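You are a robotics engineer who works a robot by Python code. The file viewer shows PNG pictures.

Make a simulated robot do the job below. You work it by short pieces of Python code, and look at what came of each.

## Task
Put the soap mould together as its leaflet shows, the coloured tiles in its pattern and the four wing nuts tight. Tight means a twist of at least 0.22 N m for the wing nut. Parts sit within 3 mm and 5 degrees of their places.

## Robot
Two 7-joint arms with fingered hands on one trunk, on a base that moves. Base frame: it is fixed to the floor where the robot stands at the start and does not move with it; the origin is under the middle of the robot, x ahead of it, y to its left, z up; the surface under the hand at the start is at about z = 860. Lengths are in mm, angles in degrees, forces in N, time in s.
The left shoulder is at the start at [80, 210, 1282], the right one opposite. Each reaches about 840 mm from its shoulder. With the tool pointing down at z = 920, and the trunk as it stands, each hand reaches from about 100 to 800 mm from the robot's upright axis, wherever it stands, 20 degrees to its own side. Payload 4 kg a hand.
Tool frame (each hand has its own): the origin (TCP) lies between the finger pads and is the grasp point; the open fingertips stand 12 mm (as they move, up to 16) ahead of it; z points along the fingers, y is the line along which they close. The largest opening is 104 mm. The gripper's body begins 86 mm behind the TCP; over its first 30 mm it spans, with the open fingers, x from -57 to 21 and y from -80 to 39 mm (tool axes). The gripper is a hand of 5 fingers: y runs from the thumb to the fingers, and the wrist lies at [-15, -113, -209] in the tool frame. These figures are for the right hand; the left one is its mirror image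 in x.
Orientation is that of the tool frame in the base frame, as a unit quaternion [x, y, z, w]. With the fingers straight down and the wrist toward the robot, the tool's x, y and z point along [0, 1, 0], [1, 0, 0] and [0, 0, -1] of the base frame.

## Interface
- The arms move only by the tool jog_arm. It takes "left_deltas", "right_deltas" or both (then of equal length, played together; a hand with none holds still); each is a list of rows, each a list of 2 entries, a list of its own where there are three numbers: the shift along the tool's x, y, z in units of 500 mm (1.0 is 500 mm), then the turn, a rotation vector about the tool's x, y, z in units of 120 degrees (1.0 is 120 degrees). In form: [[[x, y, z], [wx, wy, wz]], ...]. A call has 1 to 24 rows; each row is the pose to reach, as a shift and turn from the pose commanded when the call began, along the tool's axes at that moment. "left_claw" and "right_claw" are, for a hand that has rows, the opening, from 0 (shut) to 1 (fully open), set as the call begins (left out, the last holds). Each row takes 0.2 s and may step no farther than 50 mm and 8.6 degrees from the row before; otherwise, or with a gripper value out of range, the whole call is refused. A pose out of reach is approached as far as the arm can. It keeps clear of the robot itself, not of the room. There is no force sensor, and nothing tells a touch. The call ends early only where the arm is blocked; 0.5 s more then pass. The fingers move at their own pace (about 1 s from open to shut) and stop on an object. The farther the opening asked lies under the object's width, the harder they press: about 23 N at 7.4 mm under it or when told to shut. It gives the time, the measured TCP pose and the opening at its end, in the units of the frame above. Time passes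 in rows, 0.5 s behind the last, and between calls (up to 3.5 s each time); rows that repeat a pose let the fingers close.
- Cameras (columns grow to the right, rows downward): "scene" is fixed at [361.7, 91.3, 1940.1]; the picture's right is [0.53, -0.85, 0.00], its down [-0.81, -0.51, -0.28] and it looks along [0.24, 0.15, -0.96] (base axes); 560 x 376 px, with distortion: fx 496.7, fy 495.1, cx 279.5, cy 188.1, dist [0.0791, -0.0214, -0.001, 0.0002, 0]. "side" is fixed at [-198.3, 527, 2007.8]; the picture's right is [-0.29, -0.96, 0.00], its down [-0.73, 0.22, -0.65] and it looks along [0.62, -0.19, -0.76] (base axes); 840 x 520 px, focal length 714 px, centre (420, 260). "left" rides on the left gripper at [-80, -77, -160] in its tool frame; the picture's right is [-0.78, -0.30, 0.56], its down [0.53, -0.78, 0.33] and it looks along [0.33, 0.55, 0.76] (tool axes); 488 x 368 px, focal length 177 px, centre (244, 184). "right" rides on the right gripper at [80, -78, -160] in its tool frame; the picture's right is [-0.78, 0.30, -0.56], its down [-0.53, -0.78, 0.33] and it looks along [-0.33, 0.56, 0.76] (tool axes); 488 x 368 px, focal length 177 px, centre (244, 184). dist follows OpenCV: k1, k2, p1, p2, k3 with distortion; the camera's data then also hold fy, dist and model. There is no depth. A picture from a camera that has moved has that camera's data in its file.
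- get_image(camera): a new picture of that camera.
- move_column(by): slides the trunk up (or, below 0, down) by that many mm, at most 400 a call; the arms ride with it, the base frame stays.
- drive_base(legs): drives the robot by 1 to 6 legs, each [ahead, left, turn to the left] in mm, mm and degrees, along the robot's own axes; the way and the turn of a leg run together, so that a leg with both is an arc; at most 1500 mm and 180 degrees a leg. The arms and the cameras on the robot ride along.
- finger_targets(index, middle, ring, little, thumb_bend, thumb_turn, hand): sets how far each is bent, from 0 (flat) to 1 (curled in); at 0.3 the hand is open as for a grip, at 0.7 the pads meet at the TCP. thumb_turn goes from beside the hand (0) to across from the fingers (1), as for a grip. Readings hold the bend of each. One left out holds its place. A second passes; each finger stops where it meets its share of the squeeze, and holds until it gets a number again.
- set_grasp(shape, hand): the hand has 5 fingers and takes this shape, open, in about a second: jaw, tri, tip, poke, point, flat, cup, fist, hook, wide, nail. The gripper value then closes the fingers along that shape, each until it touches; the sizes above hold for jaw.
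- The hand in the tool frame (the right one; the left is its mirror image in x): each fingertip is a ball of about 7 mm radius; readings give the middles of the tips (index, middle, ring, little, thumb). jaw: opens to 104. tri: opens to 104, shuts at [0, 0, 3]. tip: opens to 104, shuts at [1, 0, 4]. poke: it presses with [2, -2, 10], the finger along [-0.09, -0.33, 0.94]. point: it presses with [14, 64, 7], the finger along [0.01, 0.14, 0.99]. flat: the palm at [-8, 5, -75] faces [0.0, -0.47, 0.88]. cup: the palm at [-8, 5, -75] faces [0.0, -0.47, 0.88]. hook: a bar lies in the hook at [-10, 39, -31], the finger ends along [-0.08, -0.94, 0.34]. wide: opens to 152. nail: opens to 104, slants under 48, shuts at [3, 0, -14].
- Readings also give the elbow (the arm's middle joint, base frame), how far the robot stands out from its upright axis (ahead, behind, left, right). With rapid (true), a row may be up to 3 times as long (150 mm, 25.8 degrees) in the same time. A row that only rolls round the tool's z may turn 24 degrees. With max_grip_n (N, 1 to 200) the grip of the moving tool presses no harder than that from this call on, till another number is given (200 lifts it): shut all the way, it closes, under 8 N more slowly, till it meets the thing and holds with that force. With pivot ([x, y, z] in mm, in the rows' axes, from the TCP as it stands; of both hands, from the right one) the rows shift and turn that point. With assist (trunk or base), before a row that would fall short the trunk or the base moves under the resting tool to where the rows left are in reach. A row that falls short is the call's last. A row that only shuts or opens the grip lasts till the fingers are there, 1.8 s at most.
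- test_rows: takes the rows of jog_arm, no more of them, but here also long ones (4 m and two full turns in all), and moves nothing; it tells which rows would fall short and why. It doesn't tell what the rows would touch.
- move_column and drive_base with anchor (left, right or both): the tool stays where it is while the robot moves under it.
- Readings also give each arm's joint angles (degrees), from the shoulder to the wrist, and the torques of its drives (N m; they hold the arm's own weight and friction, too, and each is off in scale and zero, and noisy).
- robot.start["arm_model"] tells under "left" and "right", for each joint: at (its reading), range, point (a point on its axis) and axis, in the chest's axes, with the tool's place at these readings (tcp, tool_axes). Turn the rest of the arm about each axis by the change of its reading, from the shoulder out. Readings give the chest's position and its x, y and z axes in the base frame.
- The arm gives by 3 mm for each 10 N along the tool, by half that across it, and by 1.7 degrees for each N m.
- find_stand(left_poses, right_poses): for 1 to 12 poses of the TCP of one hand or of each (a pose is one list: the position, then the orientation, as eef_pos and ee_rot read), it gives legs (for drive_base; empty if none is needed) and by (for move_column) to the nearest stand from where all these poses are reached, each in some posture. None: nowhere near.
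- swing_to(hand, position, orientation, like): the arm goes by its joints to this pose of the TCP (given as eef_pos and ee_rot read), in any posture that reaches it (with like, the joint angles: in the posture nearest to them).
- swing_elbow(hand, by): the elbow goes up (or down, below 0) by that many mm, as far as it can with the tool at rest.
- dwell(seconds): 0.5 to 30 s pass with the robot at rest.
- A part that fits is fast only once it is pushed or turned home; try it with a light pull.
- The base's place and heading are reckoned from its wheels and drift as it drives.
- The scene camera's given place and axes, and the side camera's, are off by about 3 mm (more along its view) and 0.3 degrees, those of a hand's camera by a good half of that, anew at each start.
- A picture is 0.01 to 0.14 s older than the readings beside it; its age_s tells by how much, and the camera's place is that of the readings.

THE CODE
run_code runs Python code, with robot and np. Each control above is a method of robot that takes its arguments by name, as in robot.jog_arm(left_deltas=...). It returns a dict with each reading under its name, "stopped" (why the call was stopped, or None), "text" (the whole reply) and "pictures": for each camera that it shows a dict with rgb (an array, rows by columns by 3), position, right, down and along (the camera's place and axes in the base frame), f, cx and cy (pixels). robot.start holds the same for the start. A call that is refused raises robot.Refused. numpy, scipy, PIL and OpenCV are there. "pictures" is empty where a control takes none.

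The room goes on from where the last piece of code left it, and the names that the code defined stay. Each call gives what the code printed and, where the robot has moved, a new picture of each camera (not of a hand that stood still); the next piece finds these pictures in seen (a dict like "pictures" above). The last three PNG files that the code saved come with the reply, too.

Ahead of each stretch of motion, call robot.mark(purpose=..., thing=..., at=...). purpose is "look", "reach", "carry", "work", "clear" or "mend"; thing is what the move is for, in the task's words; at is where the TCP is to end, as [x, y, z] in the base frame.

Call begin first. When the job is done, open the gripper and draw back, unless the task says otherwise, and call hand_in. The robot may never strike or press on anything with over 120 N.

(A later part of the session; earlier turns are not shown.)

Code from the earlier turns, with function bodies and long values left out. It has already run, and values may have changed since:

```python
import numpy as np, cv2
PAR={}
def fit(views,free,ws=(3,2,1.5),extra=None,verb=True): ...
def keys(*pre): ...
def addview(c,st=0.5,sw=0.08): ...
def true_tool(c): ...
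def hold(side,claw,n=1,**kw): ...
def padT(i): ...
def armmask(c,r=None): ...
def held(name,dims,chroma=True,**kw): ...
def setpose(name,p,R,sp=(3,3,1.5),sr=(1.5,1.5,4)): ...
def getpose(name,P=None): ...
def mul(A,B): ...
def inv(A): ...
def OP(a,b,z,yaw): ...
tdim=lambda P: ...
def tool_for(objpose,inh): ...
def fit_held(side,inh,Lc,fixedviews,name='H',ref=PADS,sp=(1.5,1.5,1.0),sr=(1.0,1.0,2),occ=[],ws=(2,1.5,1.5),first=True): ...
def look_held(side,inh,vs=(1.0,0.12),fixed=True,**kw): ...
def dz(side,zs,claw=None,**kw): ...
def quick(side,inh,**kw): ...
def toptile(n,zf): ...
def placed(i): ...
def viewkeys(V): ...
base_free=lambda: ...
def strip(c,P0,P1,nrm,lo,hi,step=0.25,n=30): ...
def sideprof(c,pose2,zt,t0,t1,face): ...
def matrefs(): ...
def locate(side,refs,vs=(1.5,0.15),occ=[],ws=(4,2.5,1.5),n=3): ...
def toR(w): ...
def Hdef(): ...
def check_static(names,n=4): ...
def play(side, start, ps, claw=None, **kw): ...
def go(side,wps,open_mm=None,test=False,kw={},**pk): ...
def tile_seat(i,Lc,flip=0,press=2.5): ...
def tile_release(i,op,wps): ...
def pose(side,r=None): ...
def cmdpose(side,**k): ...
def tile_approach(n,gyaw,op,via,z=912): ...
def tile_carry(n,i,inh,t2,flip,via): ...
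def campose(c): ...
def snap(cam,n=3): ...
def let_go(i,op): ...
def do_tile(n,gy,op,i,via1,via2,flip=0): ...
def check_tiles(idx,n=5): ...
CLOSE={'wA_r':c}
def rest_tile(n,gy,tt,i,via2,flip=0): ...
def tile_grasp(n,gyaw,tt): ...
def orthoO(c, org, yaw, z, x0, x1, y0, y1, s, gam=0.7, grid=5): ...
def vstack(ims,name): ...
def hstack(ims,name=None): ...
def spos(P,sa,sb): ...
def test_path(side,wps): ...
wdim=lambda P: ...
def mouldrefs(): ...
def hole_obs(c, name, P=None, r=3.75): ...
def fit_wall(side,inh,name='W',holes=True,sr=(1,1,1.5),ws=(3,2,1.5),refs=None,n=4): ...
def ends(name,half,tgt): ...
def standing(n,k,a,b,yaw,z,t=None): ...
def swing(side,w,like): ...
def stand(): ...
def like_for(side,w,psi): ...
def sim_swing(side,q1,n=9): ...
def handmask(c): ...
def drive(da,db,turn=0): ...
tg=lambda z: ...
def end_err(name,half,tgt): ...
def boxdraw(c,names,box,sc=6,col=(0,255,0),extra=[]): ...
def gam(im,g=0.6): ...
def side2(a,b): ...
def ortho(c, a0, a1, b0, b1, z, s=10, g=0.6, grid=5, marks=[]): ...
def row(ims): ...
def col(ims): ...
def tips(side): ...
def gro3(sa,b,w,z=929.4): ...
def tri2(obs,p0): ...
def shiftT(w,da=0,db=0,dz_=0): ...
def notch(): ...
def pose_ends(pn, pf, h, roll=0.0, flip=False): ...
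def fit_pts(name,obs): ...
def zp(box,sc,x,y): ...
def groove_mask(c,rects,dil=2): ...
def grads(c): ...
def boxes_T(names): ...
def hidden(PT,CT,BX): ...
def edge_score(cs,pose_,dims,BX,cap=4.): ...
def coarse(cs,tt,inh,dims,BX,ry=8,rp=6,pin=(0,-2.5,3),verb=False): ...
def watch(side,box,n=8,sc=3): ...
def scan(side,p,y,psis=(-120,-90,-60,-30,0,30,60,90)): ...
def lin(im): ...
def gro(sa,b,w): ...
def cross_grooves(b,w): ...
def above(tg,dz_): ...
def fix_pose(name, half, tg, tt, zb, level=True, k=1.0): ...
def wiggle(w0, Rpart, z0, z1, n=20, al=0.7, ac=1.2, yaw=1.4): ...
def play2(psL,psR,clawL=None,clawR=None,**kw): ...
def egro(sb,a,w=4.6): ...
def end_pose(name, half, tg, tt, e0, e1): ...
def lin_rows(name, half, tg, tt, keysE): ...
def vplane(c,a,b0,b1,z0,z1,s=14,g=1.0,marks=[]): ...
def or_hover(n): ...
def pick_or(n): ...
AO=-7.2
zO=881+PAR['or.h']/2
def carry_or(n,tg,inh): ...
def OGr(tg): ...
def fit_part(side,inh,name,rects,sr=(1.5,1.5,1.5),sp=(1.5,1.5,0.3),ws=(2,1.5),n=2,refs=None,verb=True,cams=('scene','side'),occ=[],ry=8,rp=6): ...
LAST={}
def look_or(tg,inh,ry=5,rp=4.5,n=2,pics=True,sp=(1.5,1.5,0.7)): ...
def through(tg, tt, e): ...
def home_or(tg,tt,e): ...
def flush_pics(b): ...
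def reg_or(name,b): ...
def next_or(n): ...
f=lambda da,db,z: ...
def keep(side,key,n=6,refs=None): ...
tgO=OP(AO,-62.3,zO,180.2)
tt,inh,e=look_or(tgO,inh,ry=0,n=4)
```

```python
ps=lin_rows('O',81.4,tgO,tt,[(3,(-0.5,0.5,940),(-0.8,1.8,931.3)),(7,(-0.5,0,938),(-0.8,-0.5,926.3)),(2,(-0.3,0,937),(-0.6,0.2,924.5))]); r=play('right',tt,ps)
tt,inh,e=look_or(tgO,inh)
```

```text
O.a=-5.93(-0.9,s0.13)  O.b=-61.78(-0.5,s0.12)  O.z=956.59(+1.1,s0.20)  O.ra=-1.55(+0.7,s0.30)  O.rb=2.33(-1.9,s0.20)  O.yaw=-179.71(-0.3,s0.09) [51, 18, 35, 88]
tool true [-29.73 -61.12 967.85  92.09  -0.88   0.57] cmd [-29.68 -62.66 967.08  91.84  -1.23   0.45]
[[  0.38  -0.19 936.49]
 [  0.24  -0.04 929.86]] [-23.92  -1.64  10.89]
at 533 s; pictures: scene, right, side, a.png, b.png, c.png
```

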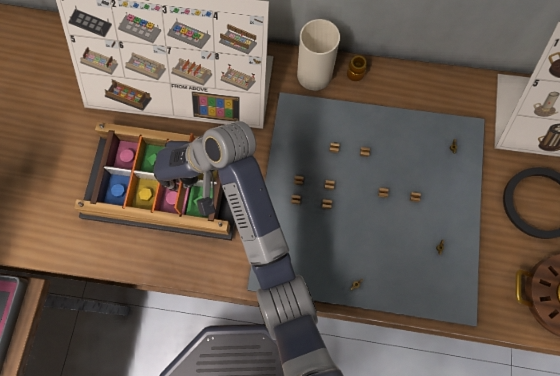

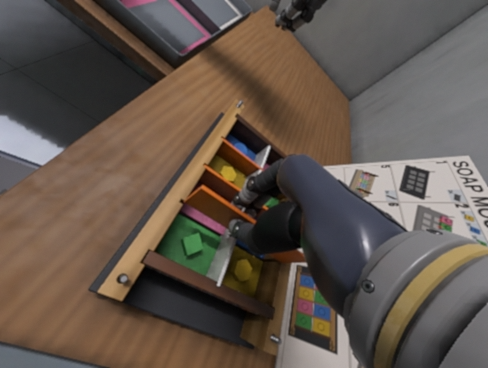

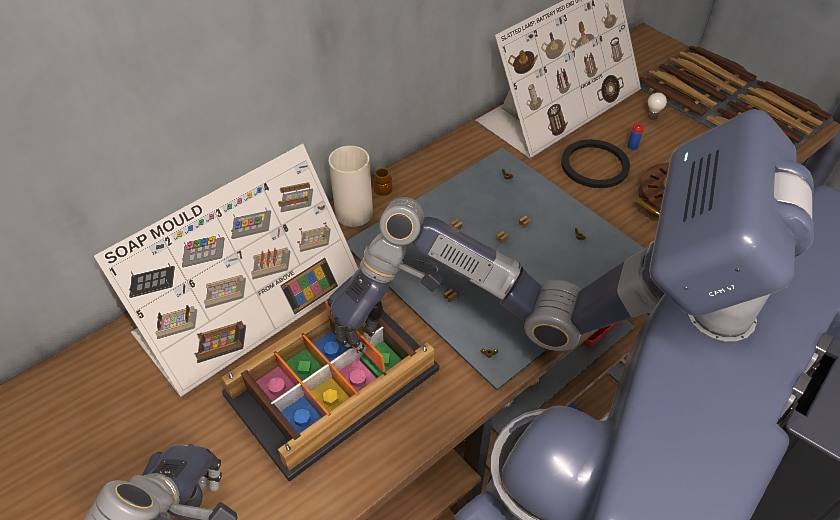

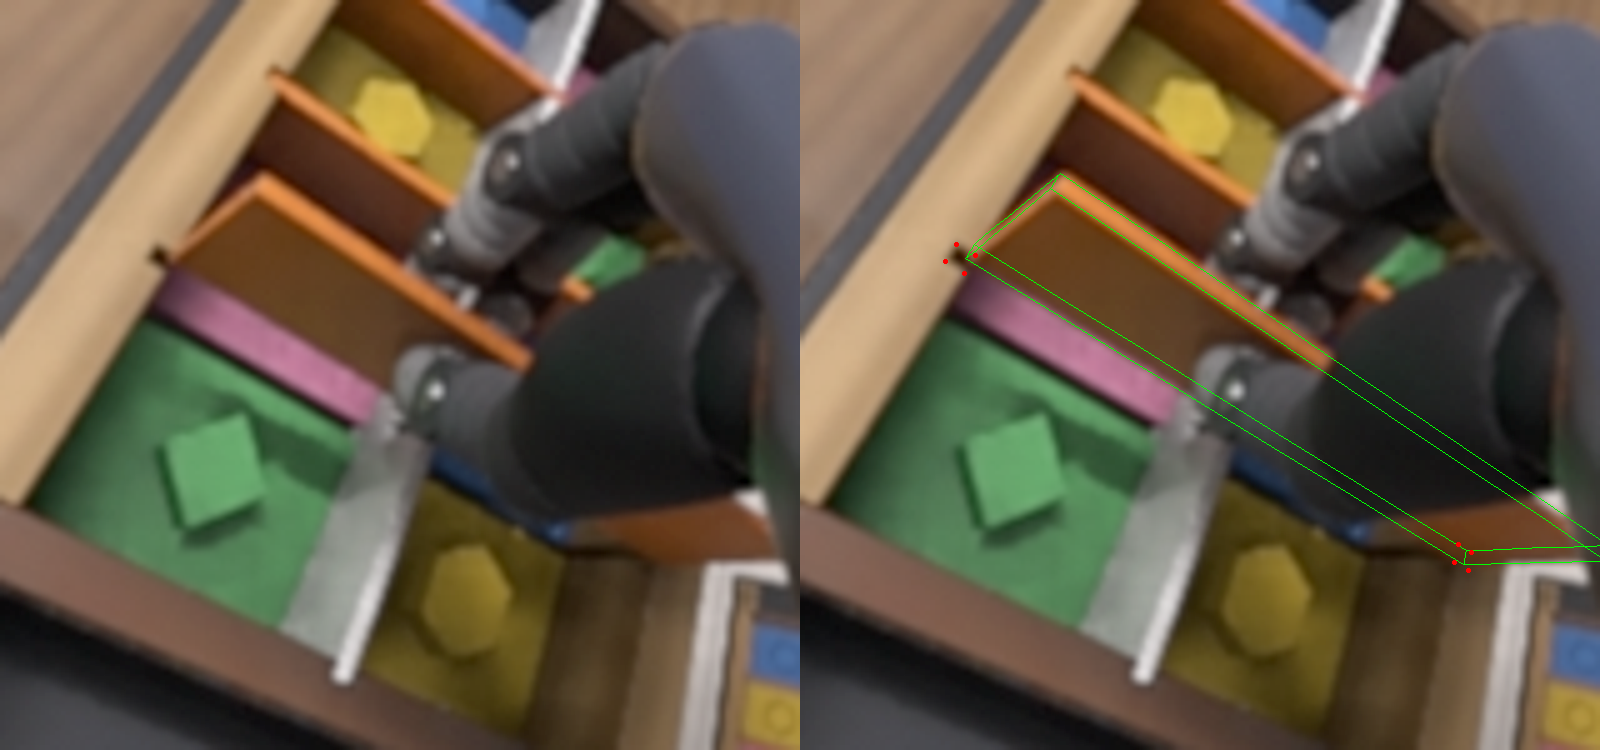

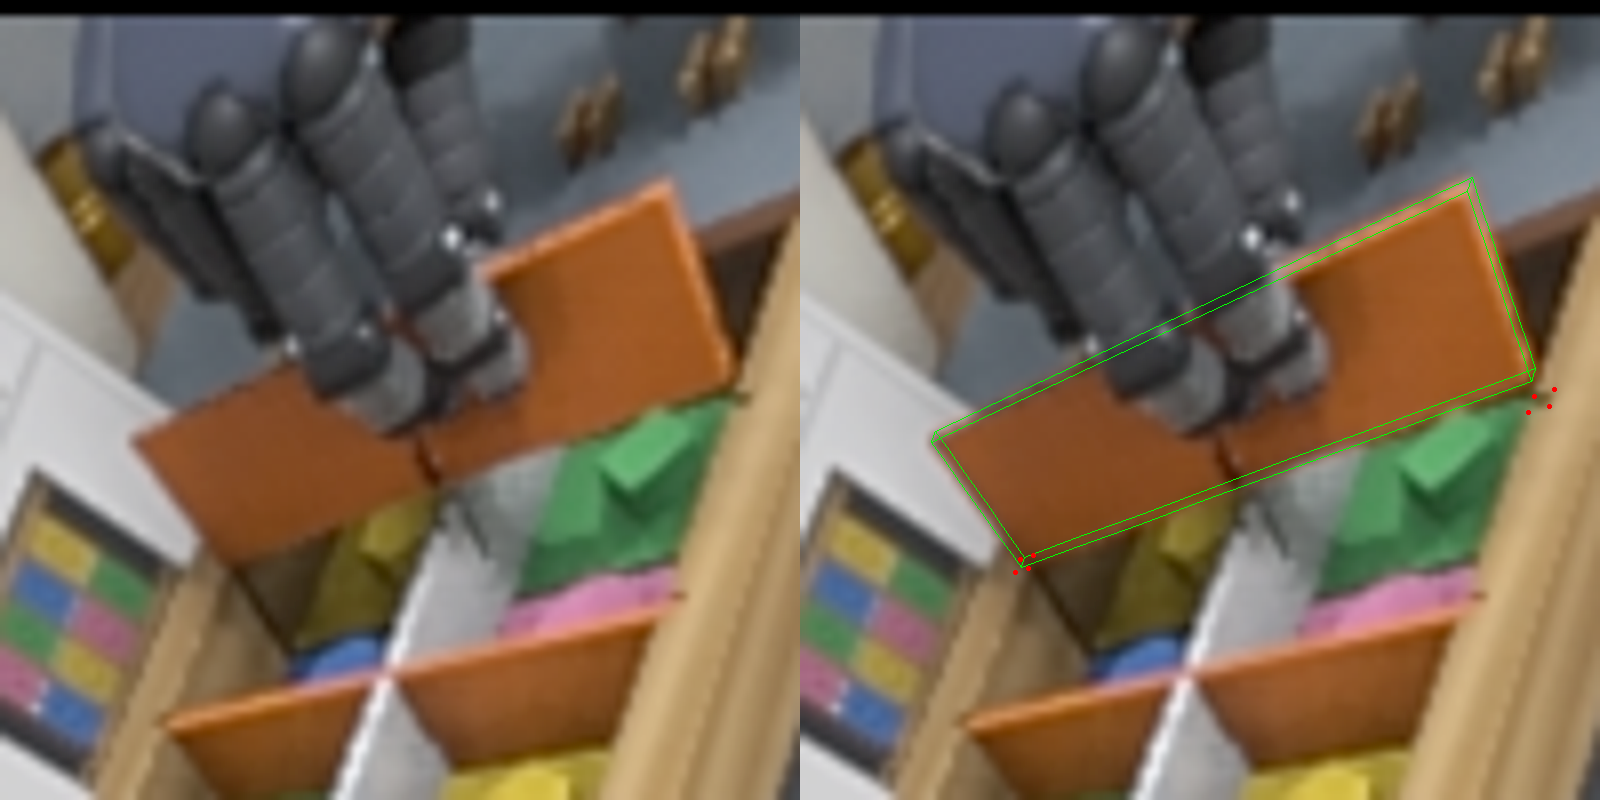

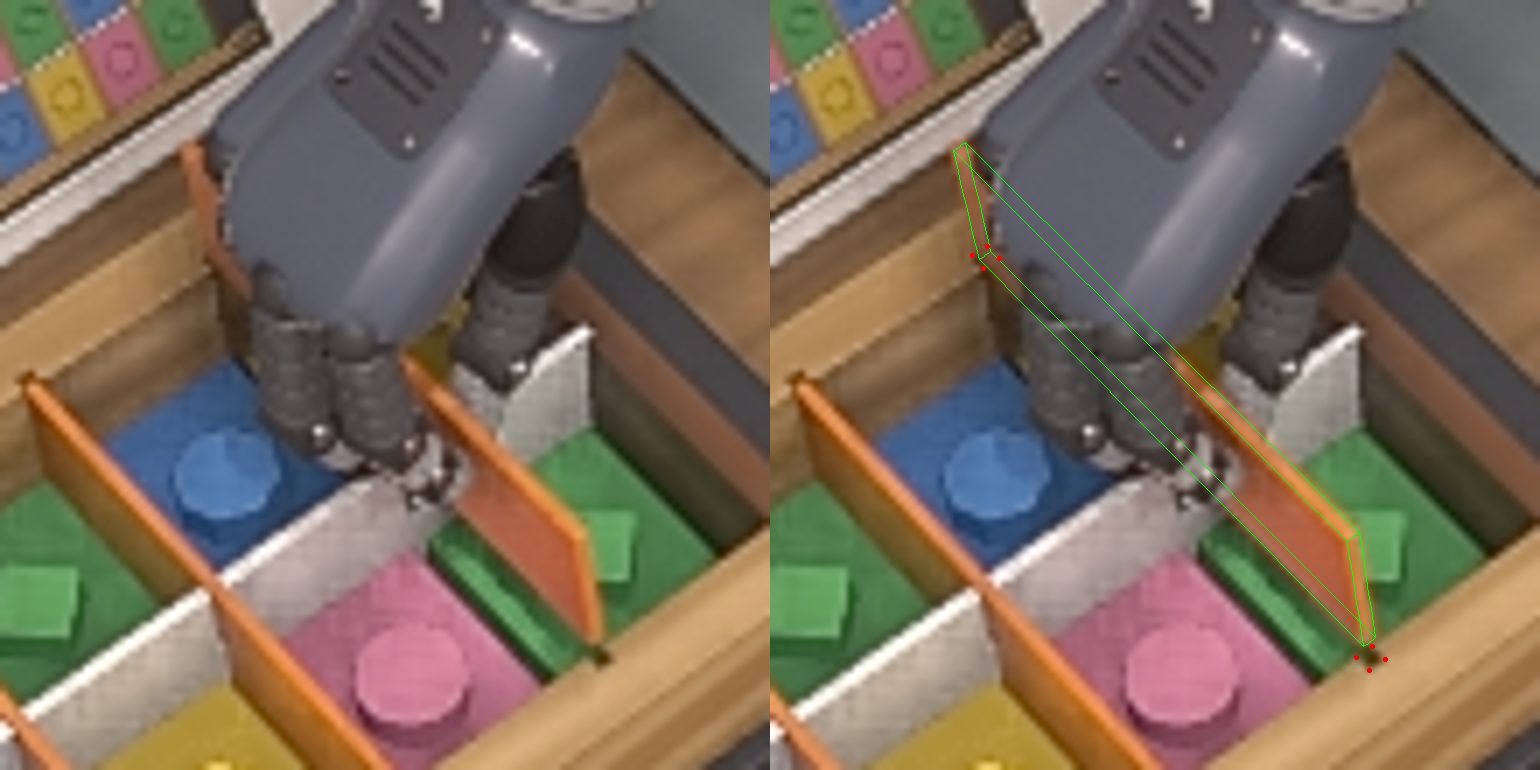

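```python
ps=lin_rows('O',81.4,tgO,tt,[(4,(-0.5,0,936.8),(-0.6,1.8,929.3)),(3,(-0.5,0.1,936.5),(-0.6,0.4,927.5))]); r=play('right',tt,ps)
tt,inh,e=look_or(tgO,inh)
```

```text
O.a=-5.87(+0.7,s0.13)  O.b=-61.43(-0.1,s0.12)  O.z=956.03(+0.5,s0.20)  O.ra=-1.79(+0.0,s0.31)  O.rb=1.65(-1.6,s0.20)  O.yaw=-179.67(+0.0,s0.09) [50, 18, 36, 88]
tool true [-30.3  -60.62 966.75  92.08  -1.68   0.41] cmd [-30.04 -62.32 966.23  91.88  -2.06   0.45]
[[  0.69  -0.02 934.96]
 [  0.62   0.28 930.24]] [-24.68  -1.78  10.  ]
at 535 s; pictures: scene, side, a.png, b.png, c.png
```

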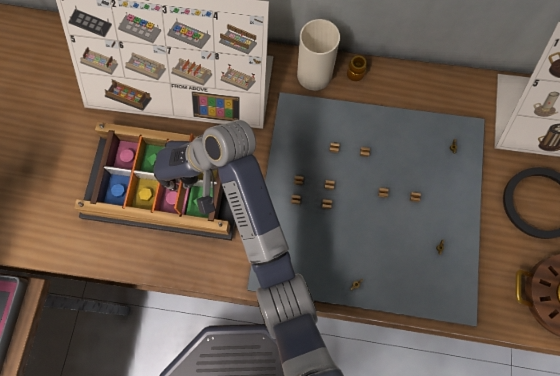

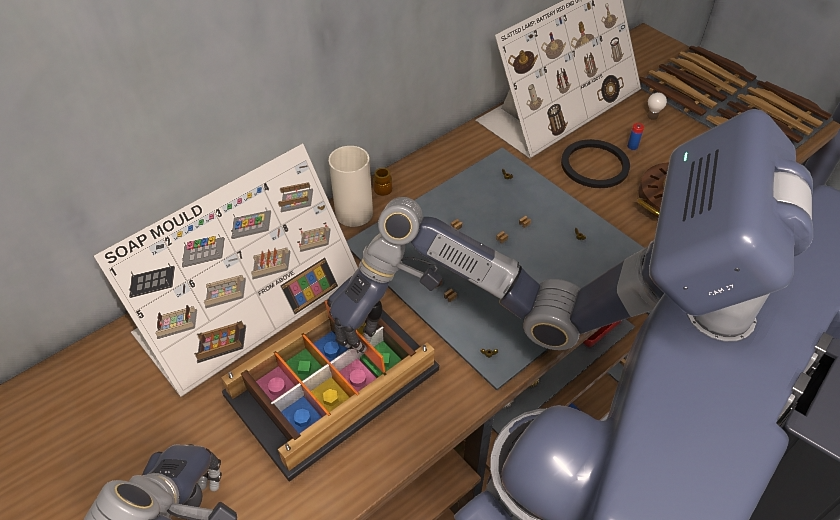

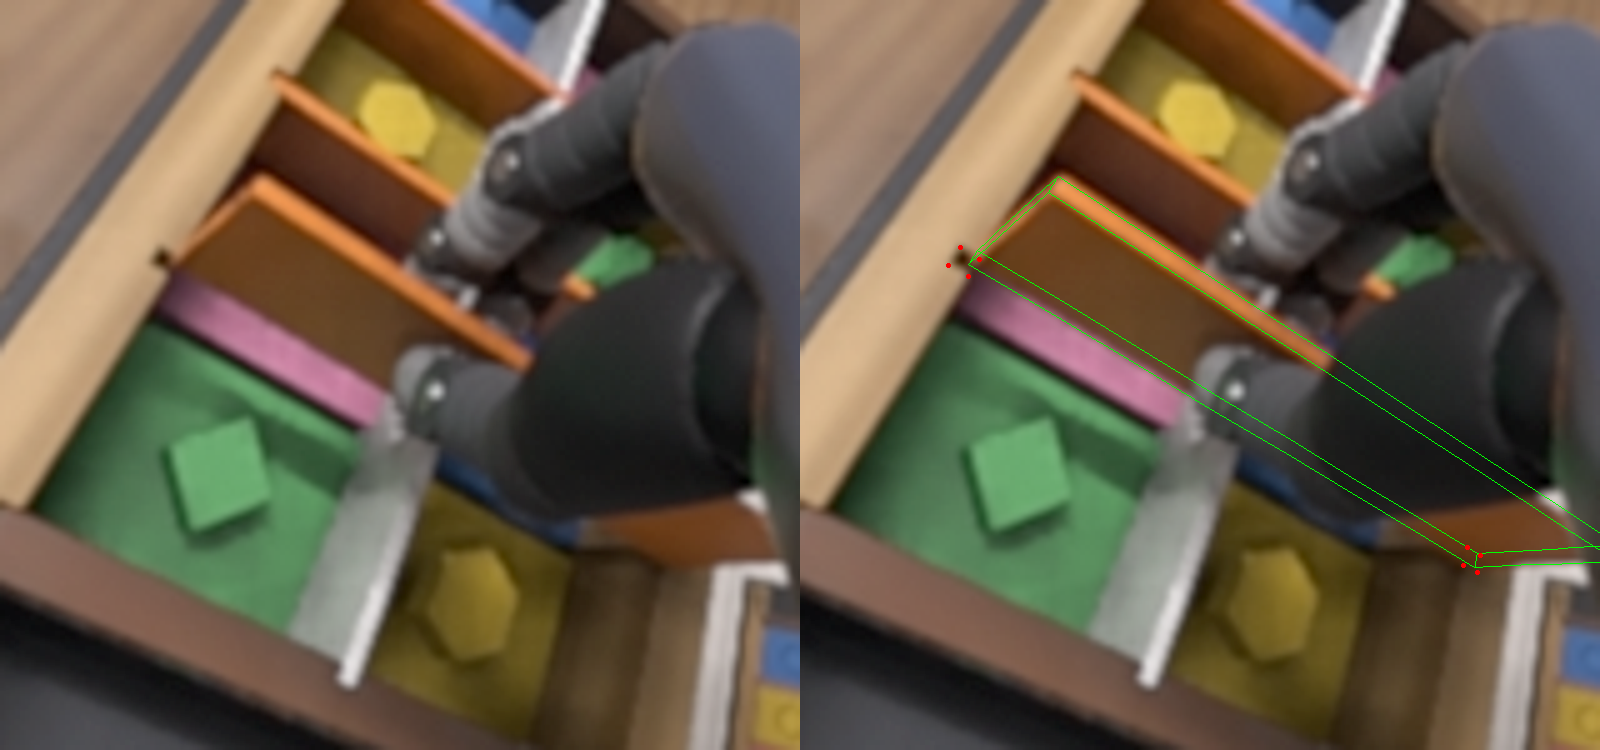

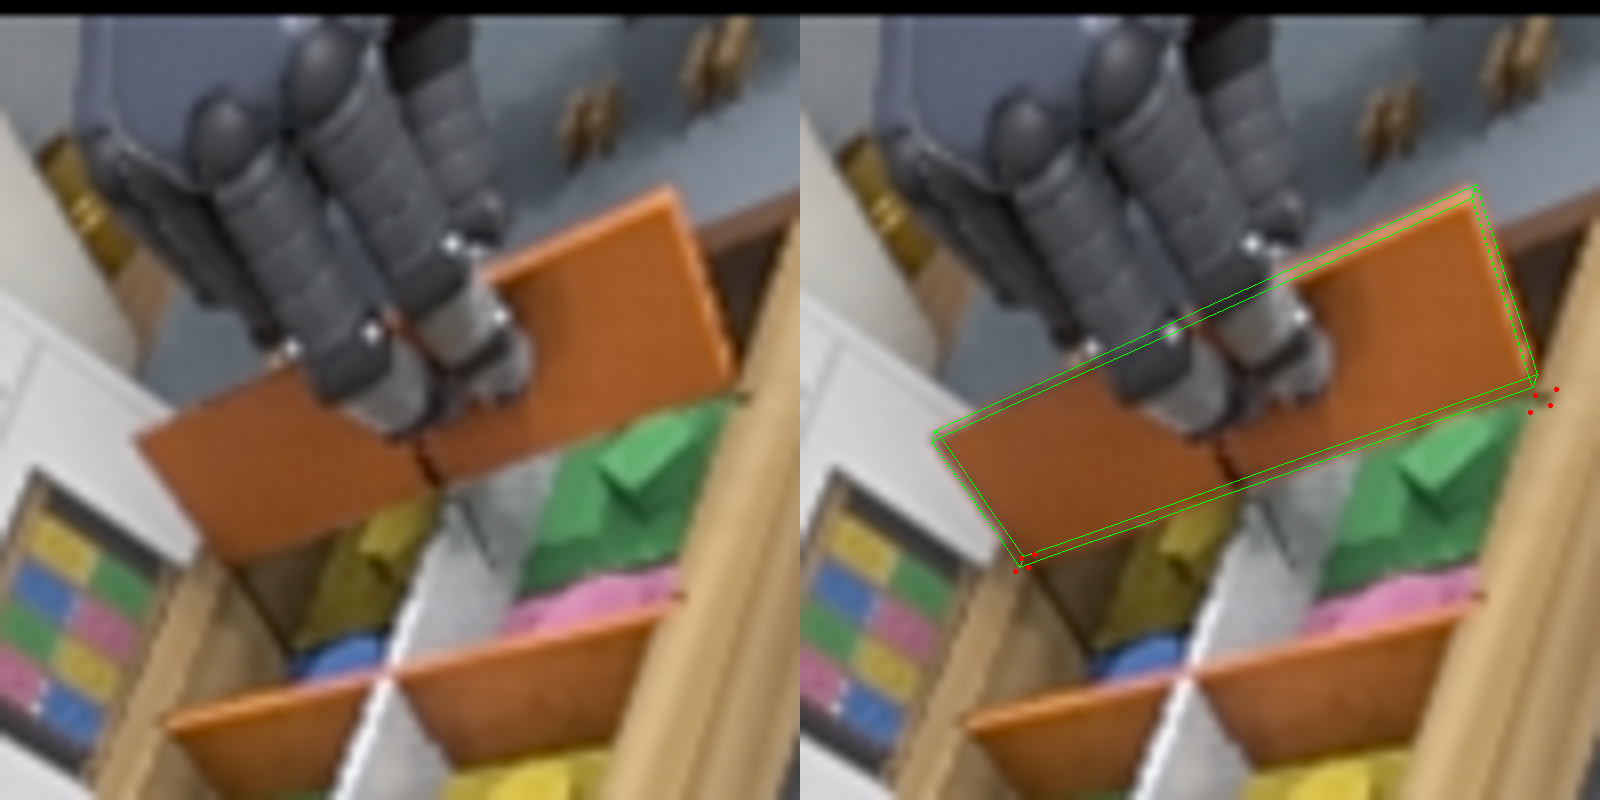

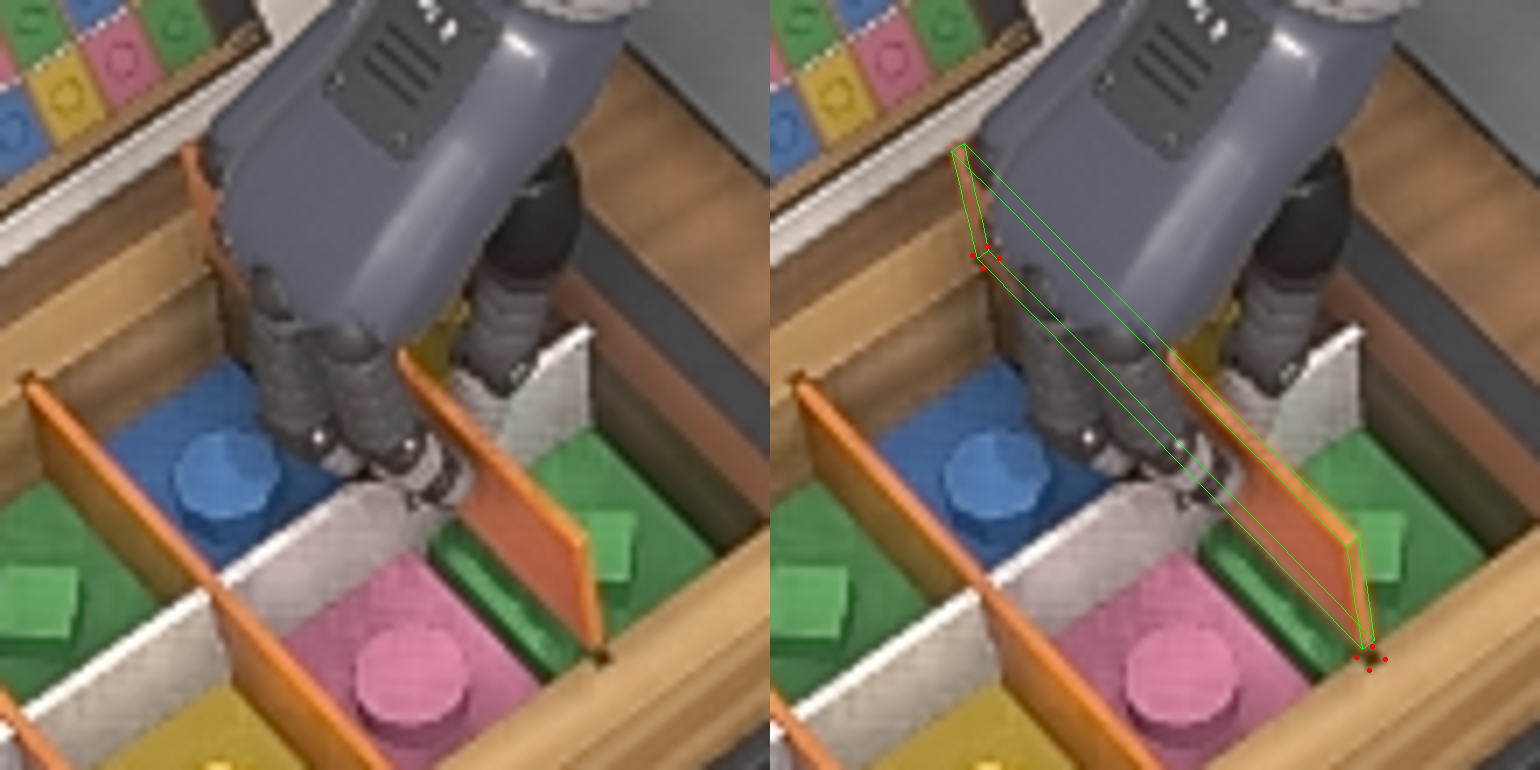

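```python
d=snap('side',10);s=snap('scene',10);Lc=LAST['Lc'];l=LAST['F'][2]
old=CLOSE['sd_or3h'];olds=CLOSE['sc_or3h']
print('vid' in d,'vid' in old)
g_=OGr(tgO)[1];mk=[[(g_[0],g_[2]),(g_[1],g_[2]),(g_[1],g_[3]),(g_[0],g_[3])]]
im=[ortho(c_,58,88,-77,-47,929.4,s=16,g=.8,grid=2) for c_ in (old,d,olds,s)]
col([row(im[:2]),row(im[2:])]).save('a.png')
col([row([vplane(c_,71.5,-77,-47,905,945,s=14,g=.7) for c_ in (old,d,Lc)])]).save('b.png')
```

```text
True True
at 535 s; pictures: a.png, b.png
```

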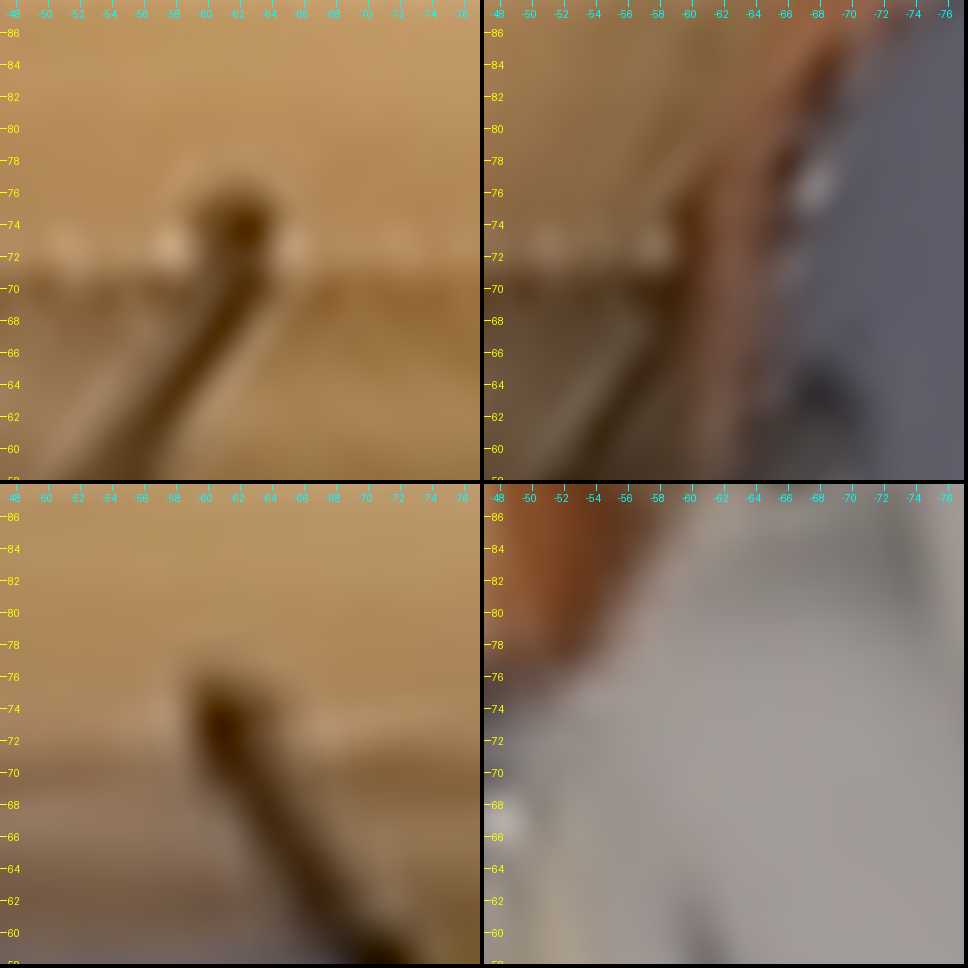

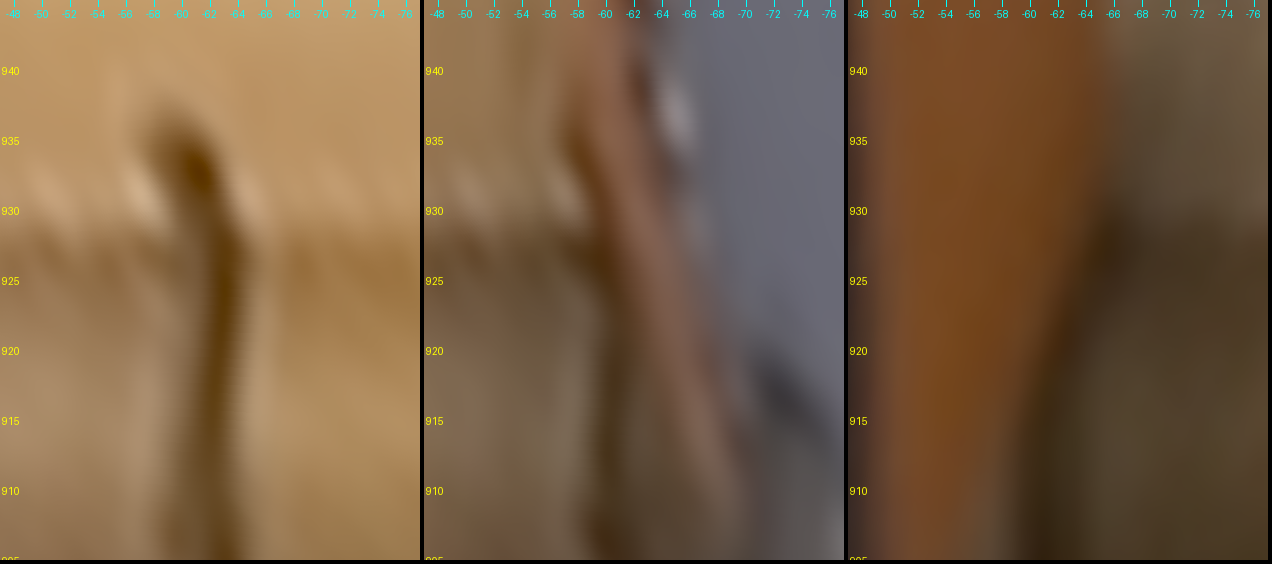

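```python
ps=lin_rows('O',81.4,tgO,tt,[(6,(-0.3,0,936.5),(-0.4,4.0,931.0)),(3,(-0.3,0.1,936.5),(-0.4,1.2,929.5))]); r=play('right',tt,ps)
tt,inh,e=look_or(tgO,inh)
```

```text
O.a=-6.37(-0.3,s0.12)  O.b=-61.22(-0.3,s0.12)  O.z=956.55(-0.9,s0.20)  O.ra=-1.97(-0.0,s0.31)  O.rb=4.80(+2.2,s0.19)  O.yaw=-179.37(-0.0,s0.09) [52, 20, 36, 84]
tool true [-30.47 -60.4  968.48  92.44  -2.55   0.29] cmd [-30.57 -61.92 966.96  92.16  -2.87   0.44]
[[ -0.84  -0.22 940.05]
 [ -1.42   0.77 926.36]] [-24.55  -1.93  10.84]
at 537 s; pictures: scene, side, a.png, b.png, c.png
```

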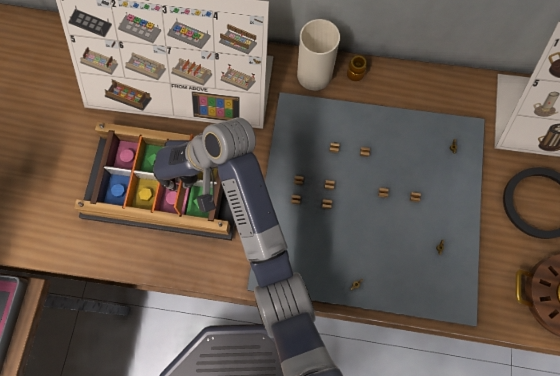

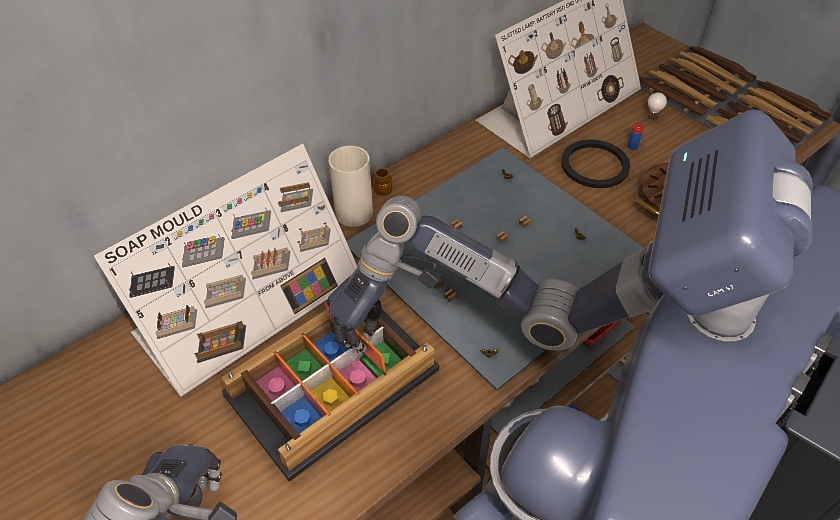

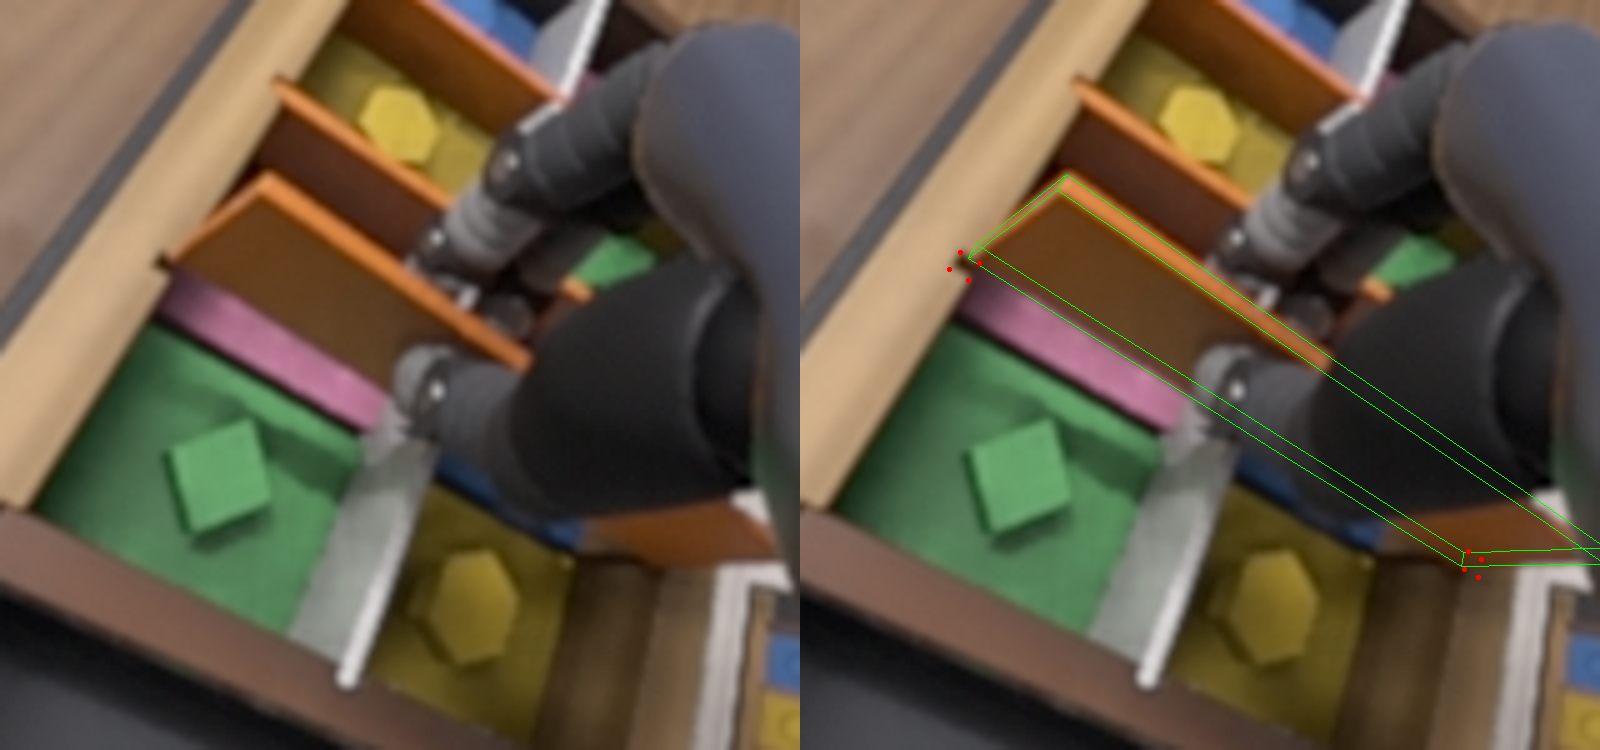

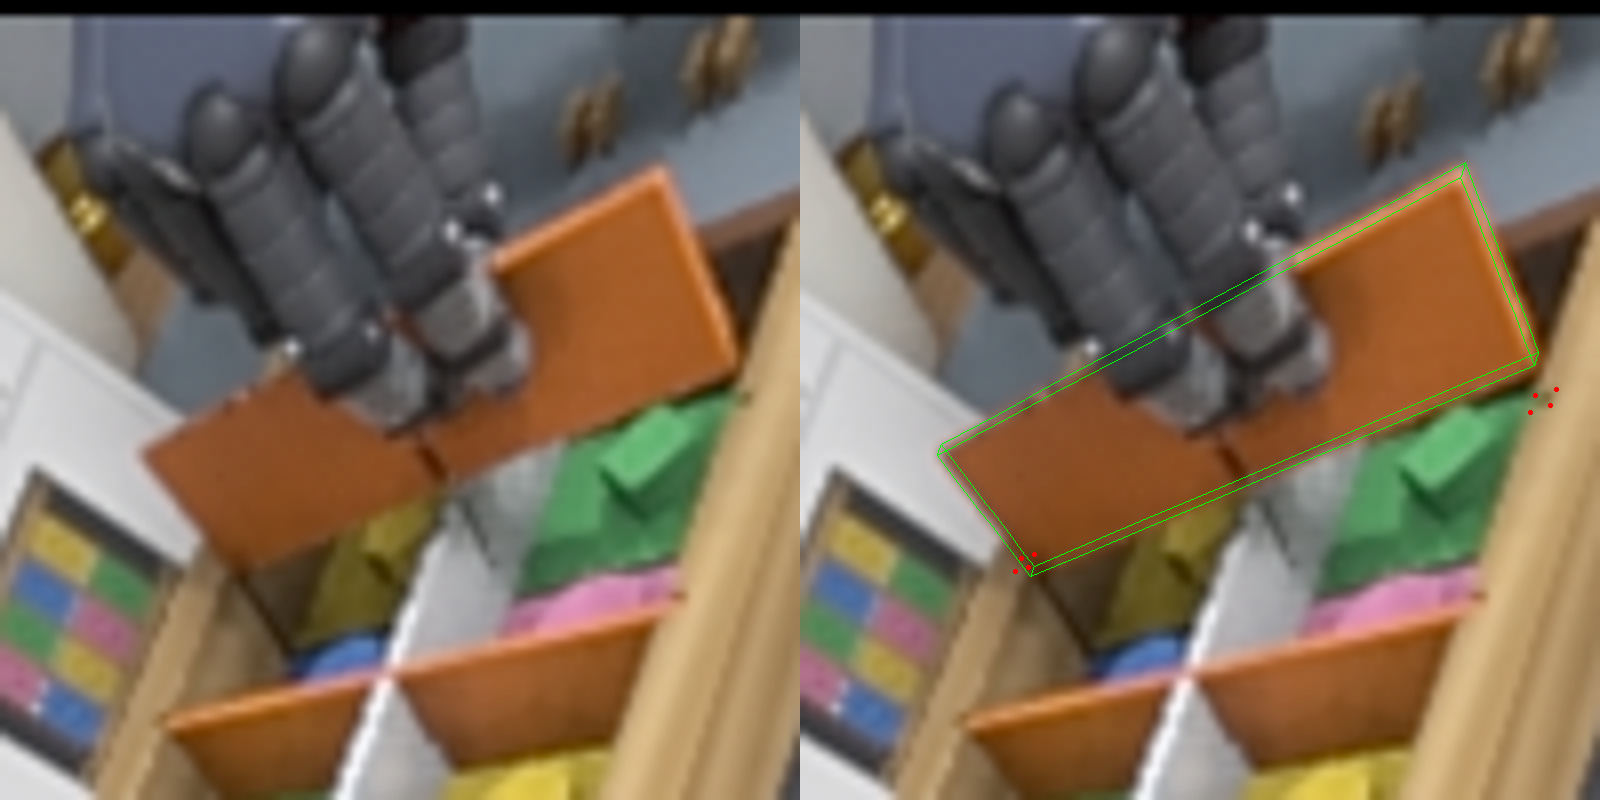

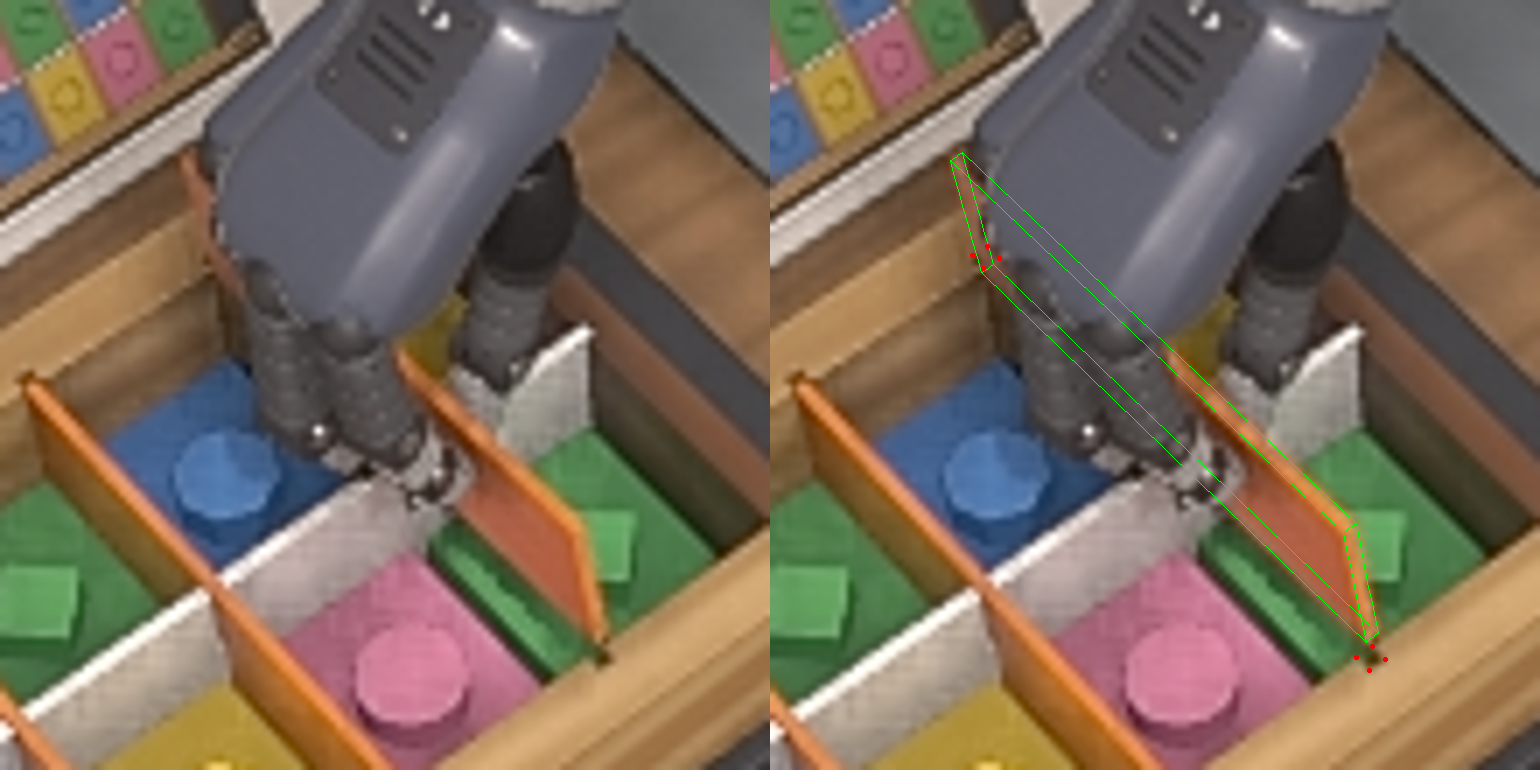

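```python
ps=lin_rows('O',81.4,tgO,tt,[(2,(0.0,0.6,936),(-0.4,0.7,922.5)),(2,(0.1,1.0,932),(-0.2,0.7,921.5)),(5,(0.0,-0.7,927),(-0.2,0.6,921.5)),(3,(0,0.2,923.5),(-0.1,0.6,921.5))]); r=play('right',tt,ps)
tt,inh,e=look_or(tgO,inh)
```

```text
O.a=-7.13(-0.1,s0.14)  O.b=-61.52(-0.1,s0.13)  O.z=944.00(-0.2,s0.21)  O.ra=-1.25(+0.5,s0.33)  O.rb=0.80(-0.0,s0.21)  O.yaw=-179.31(+0.4,s0.10) [39, 19, 32, 77]
tool true [-31.97 -60.54 954.37  92.17   1.49   0.51] cmd [-31.96 -61.72 954.58  91.98   1.25   0.45]
[[ -0.25  -0.41 921.71]
 [ -0.27   0.95 919.41]] [-24.5   -2.    11.01]
at 540 s; pictures: scene, right, side, a.png, b.png, c.png
```

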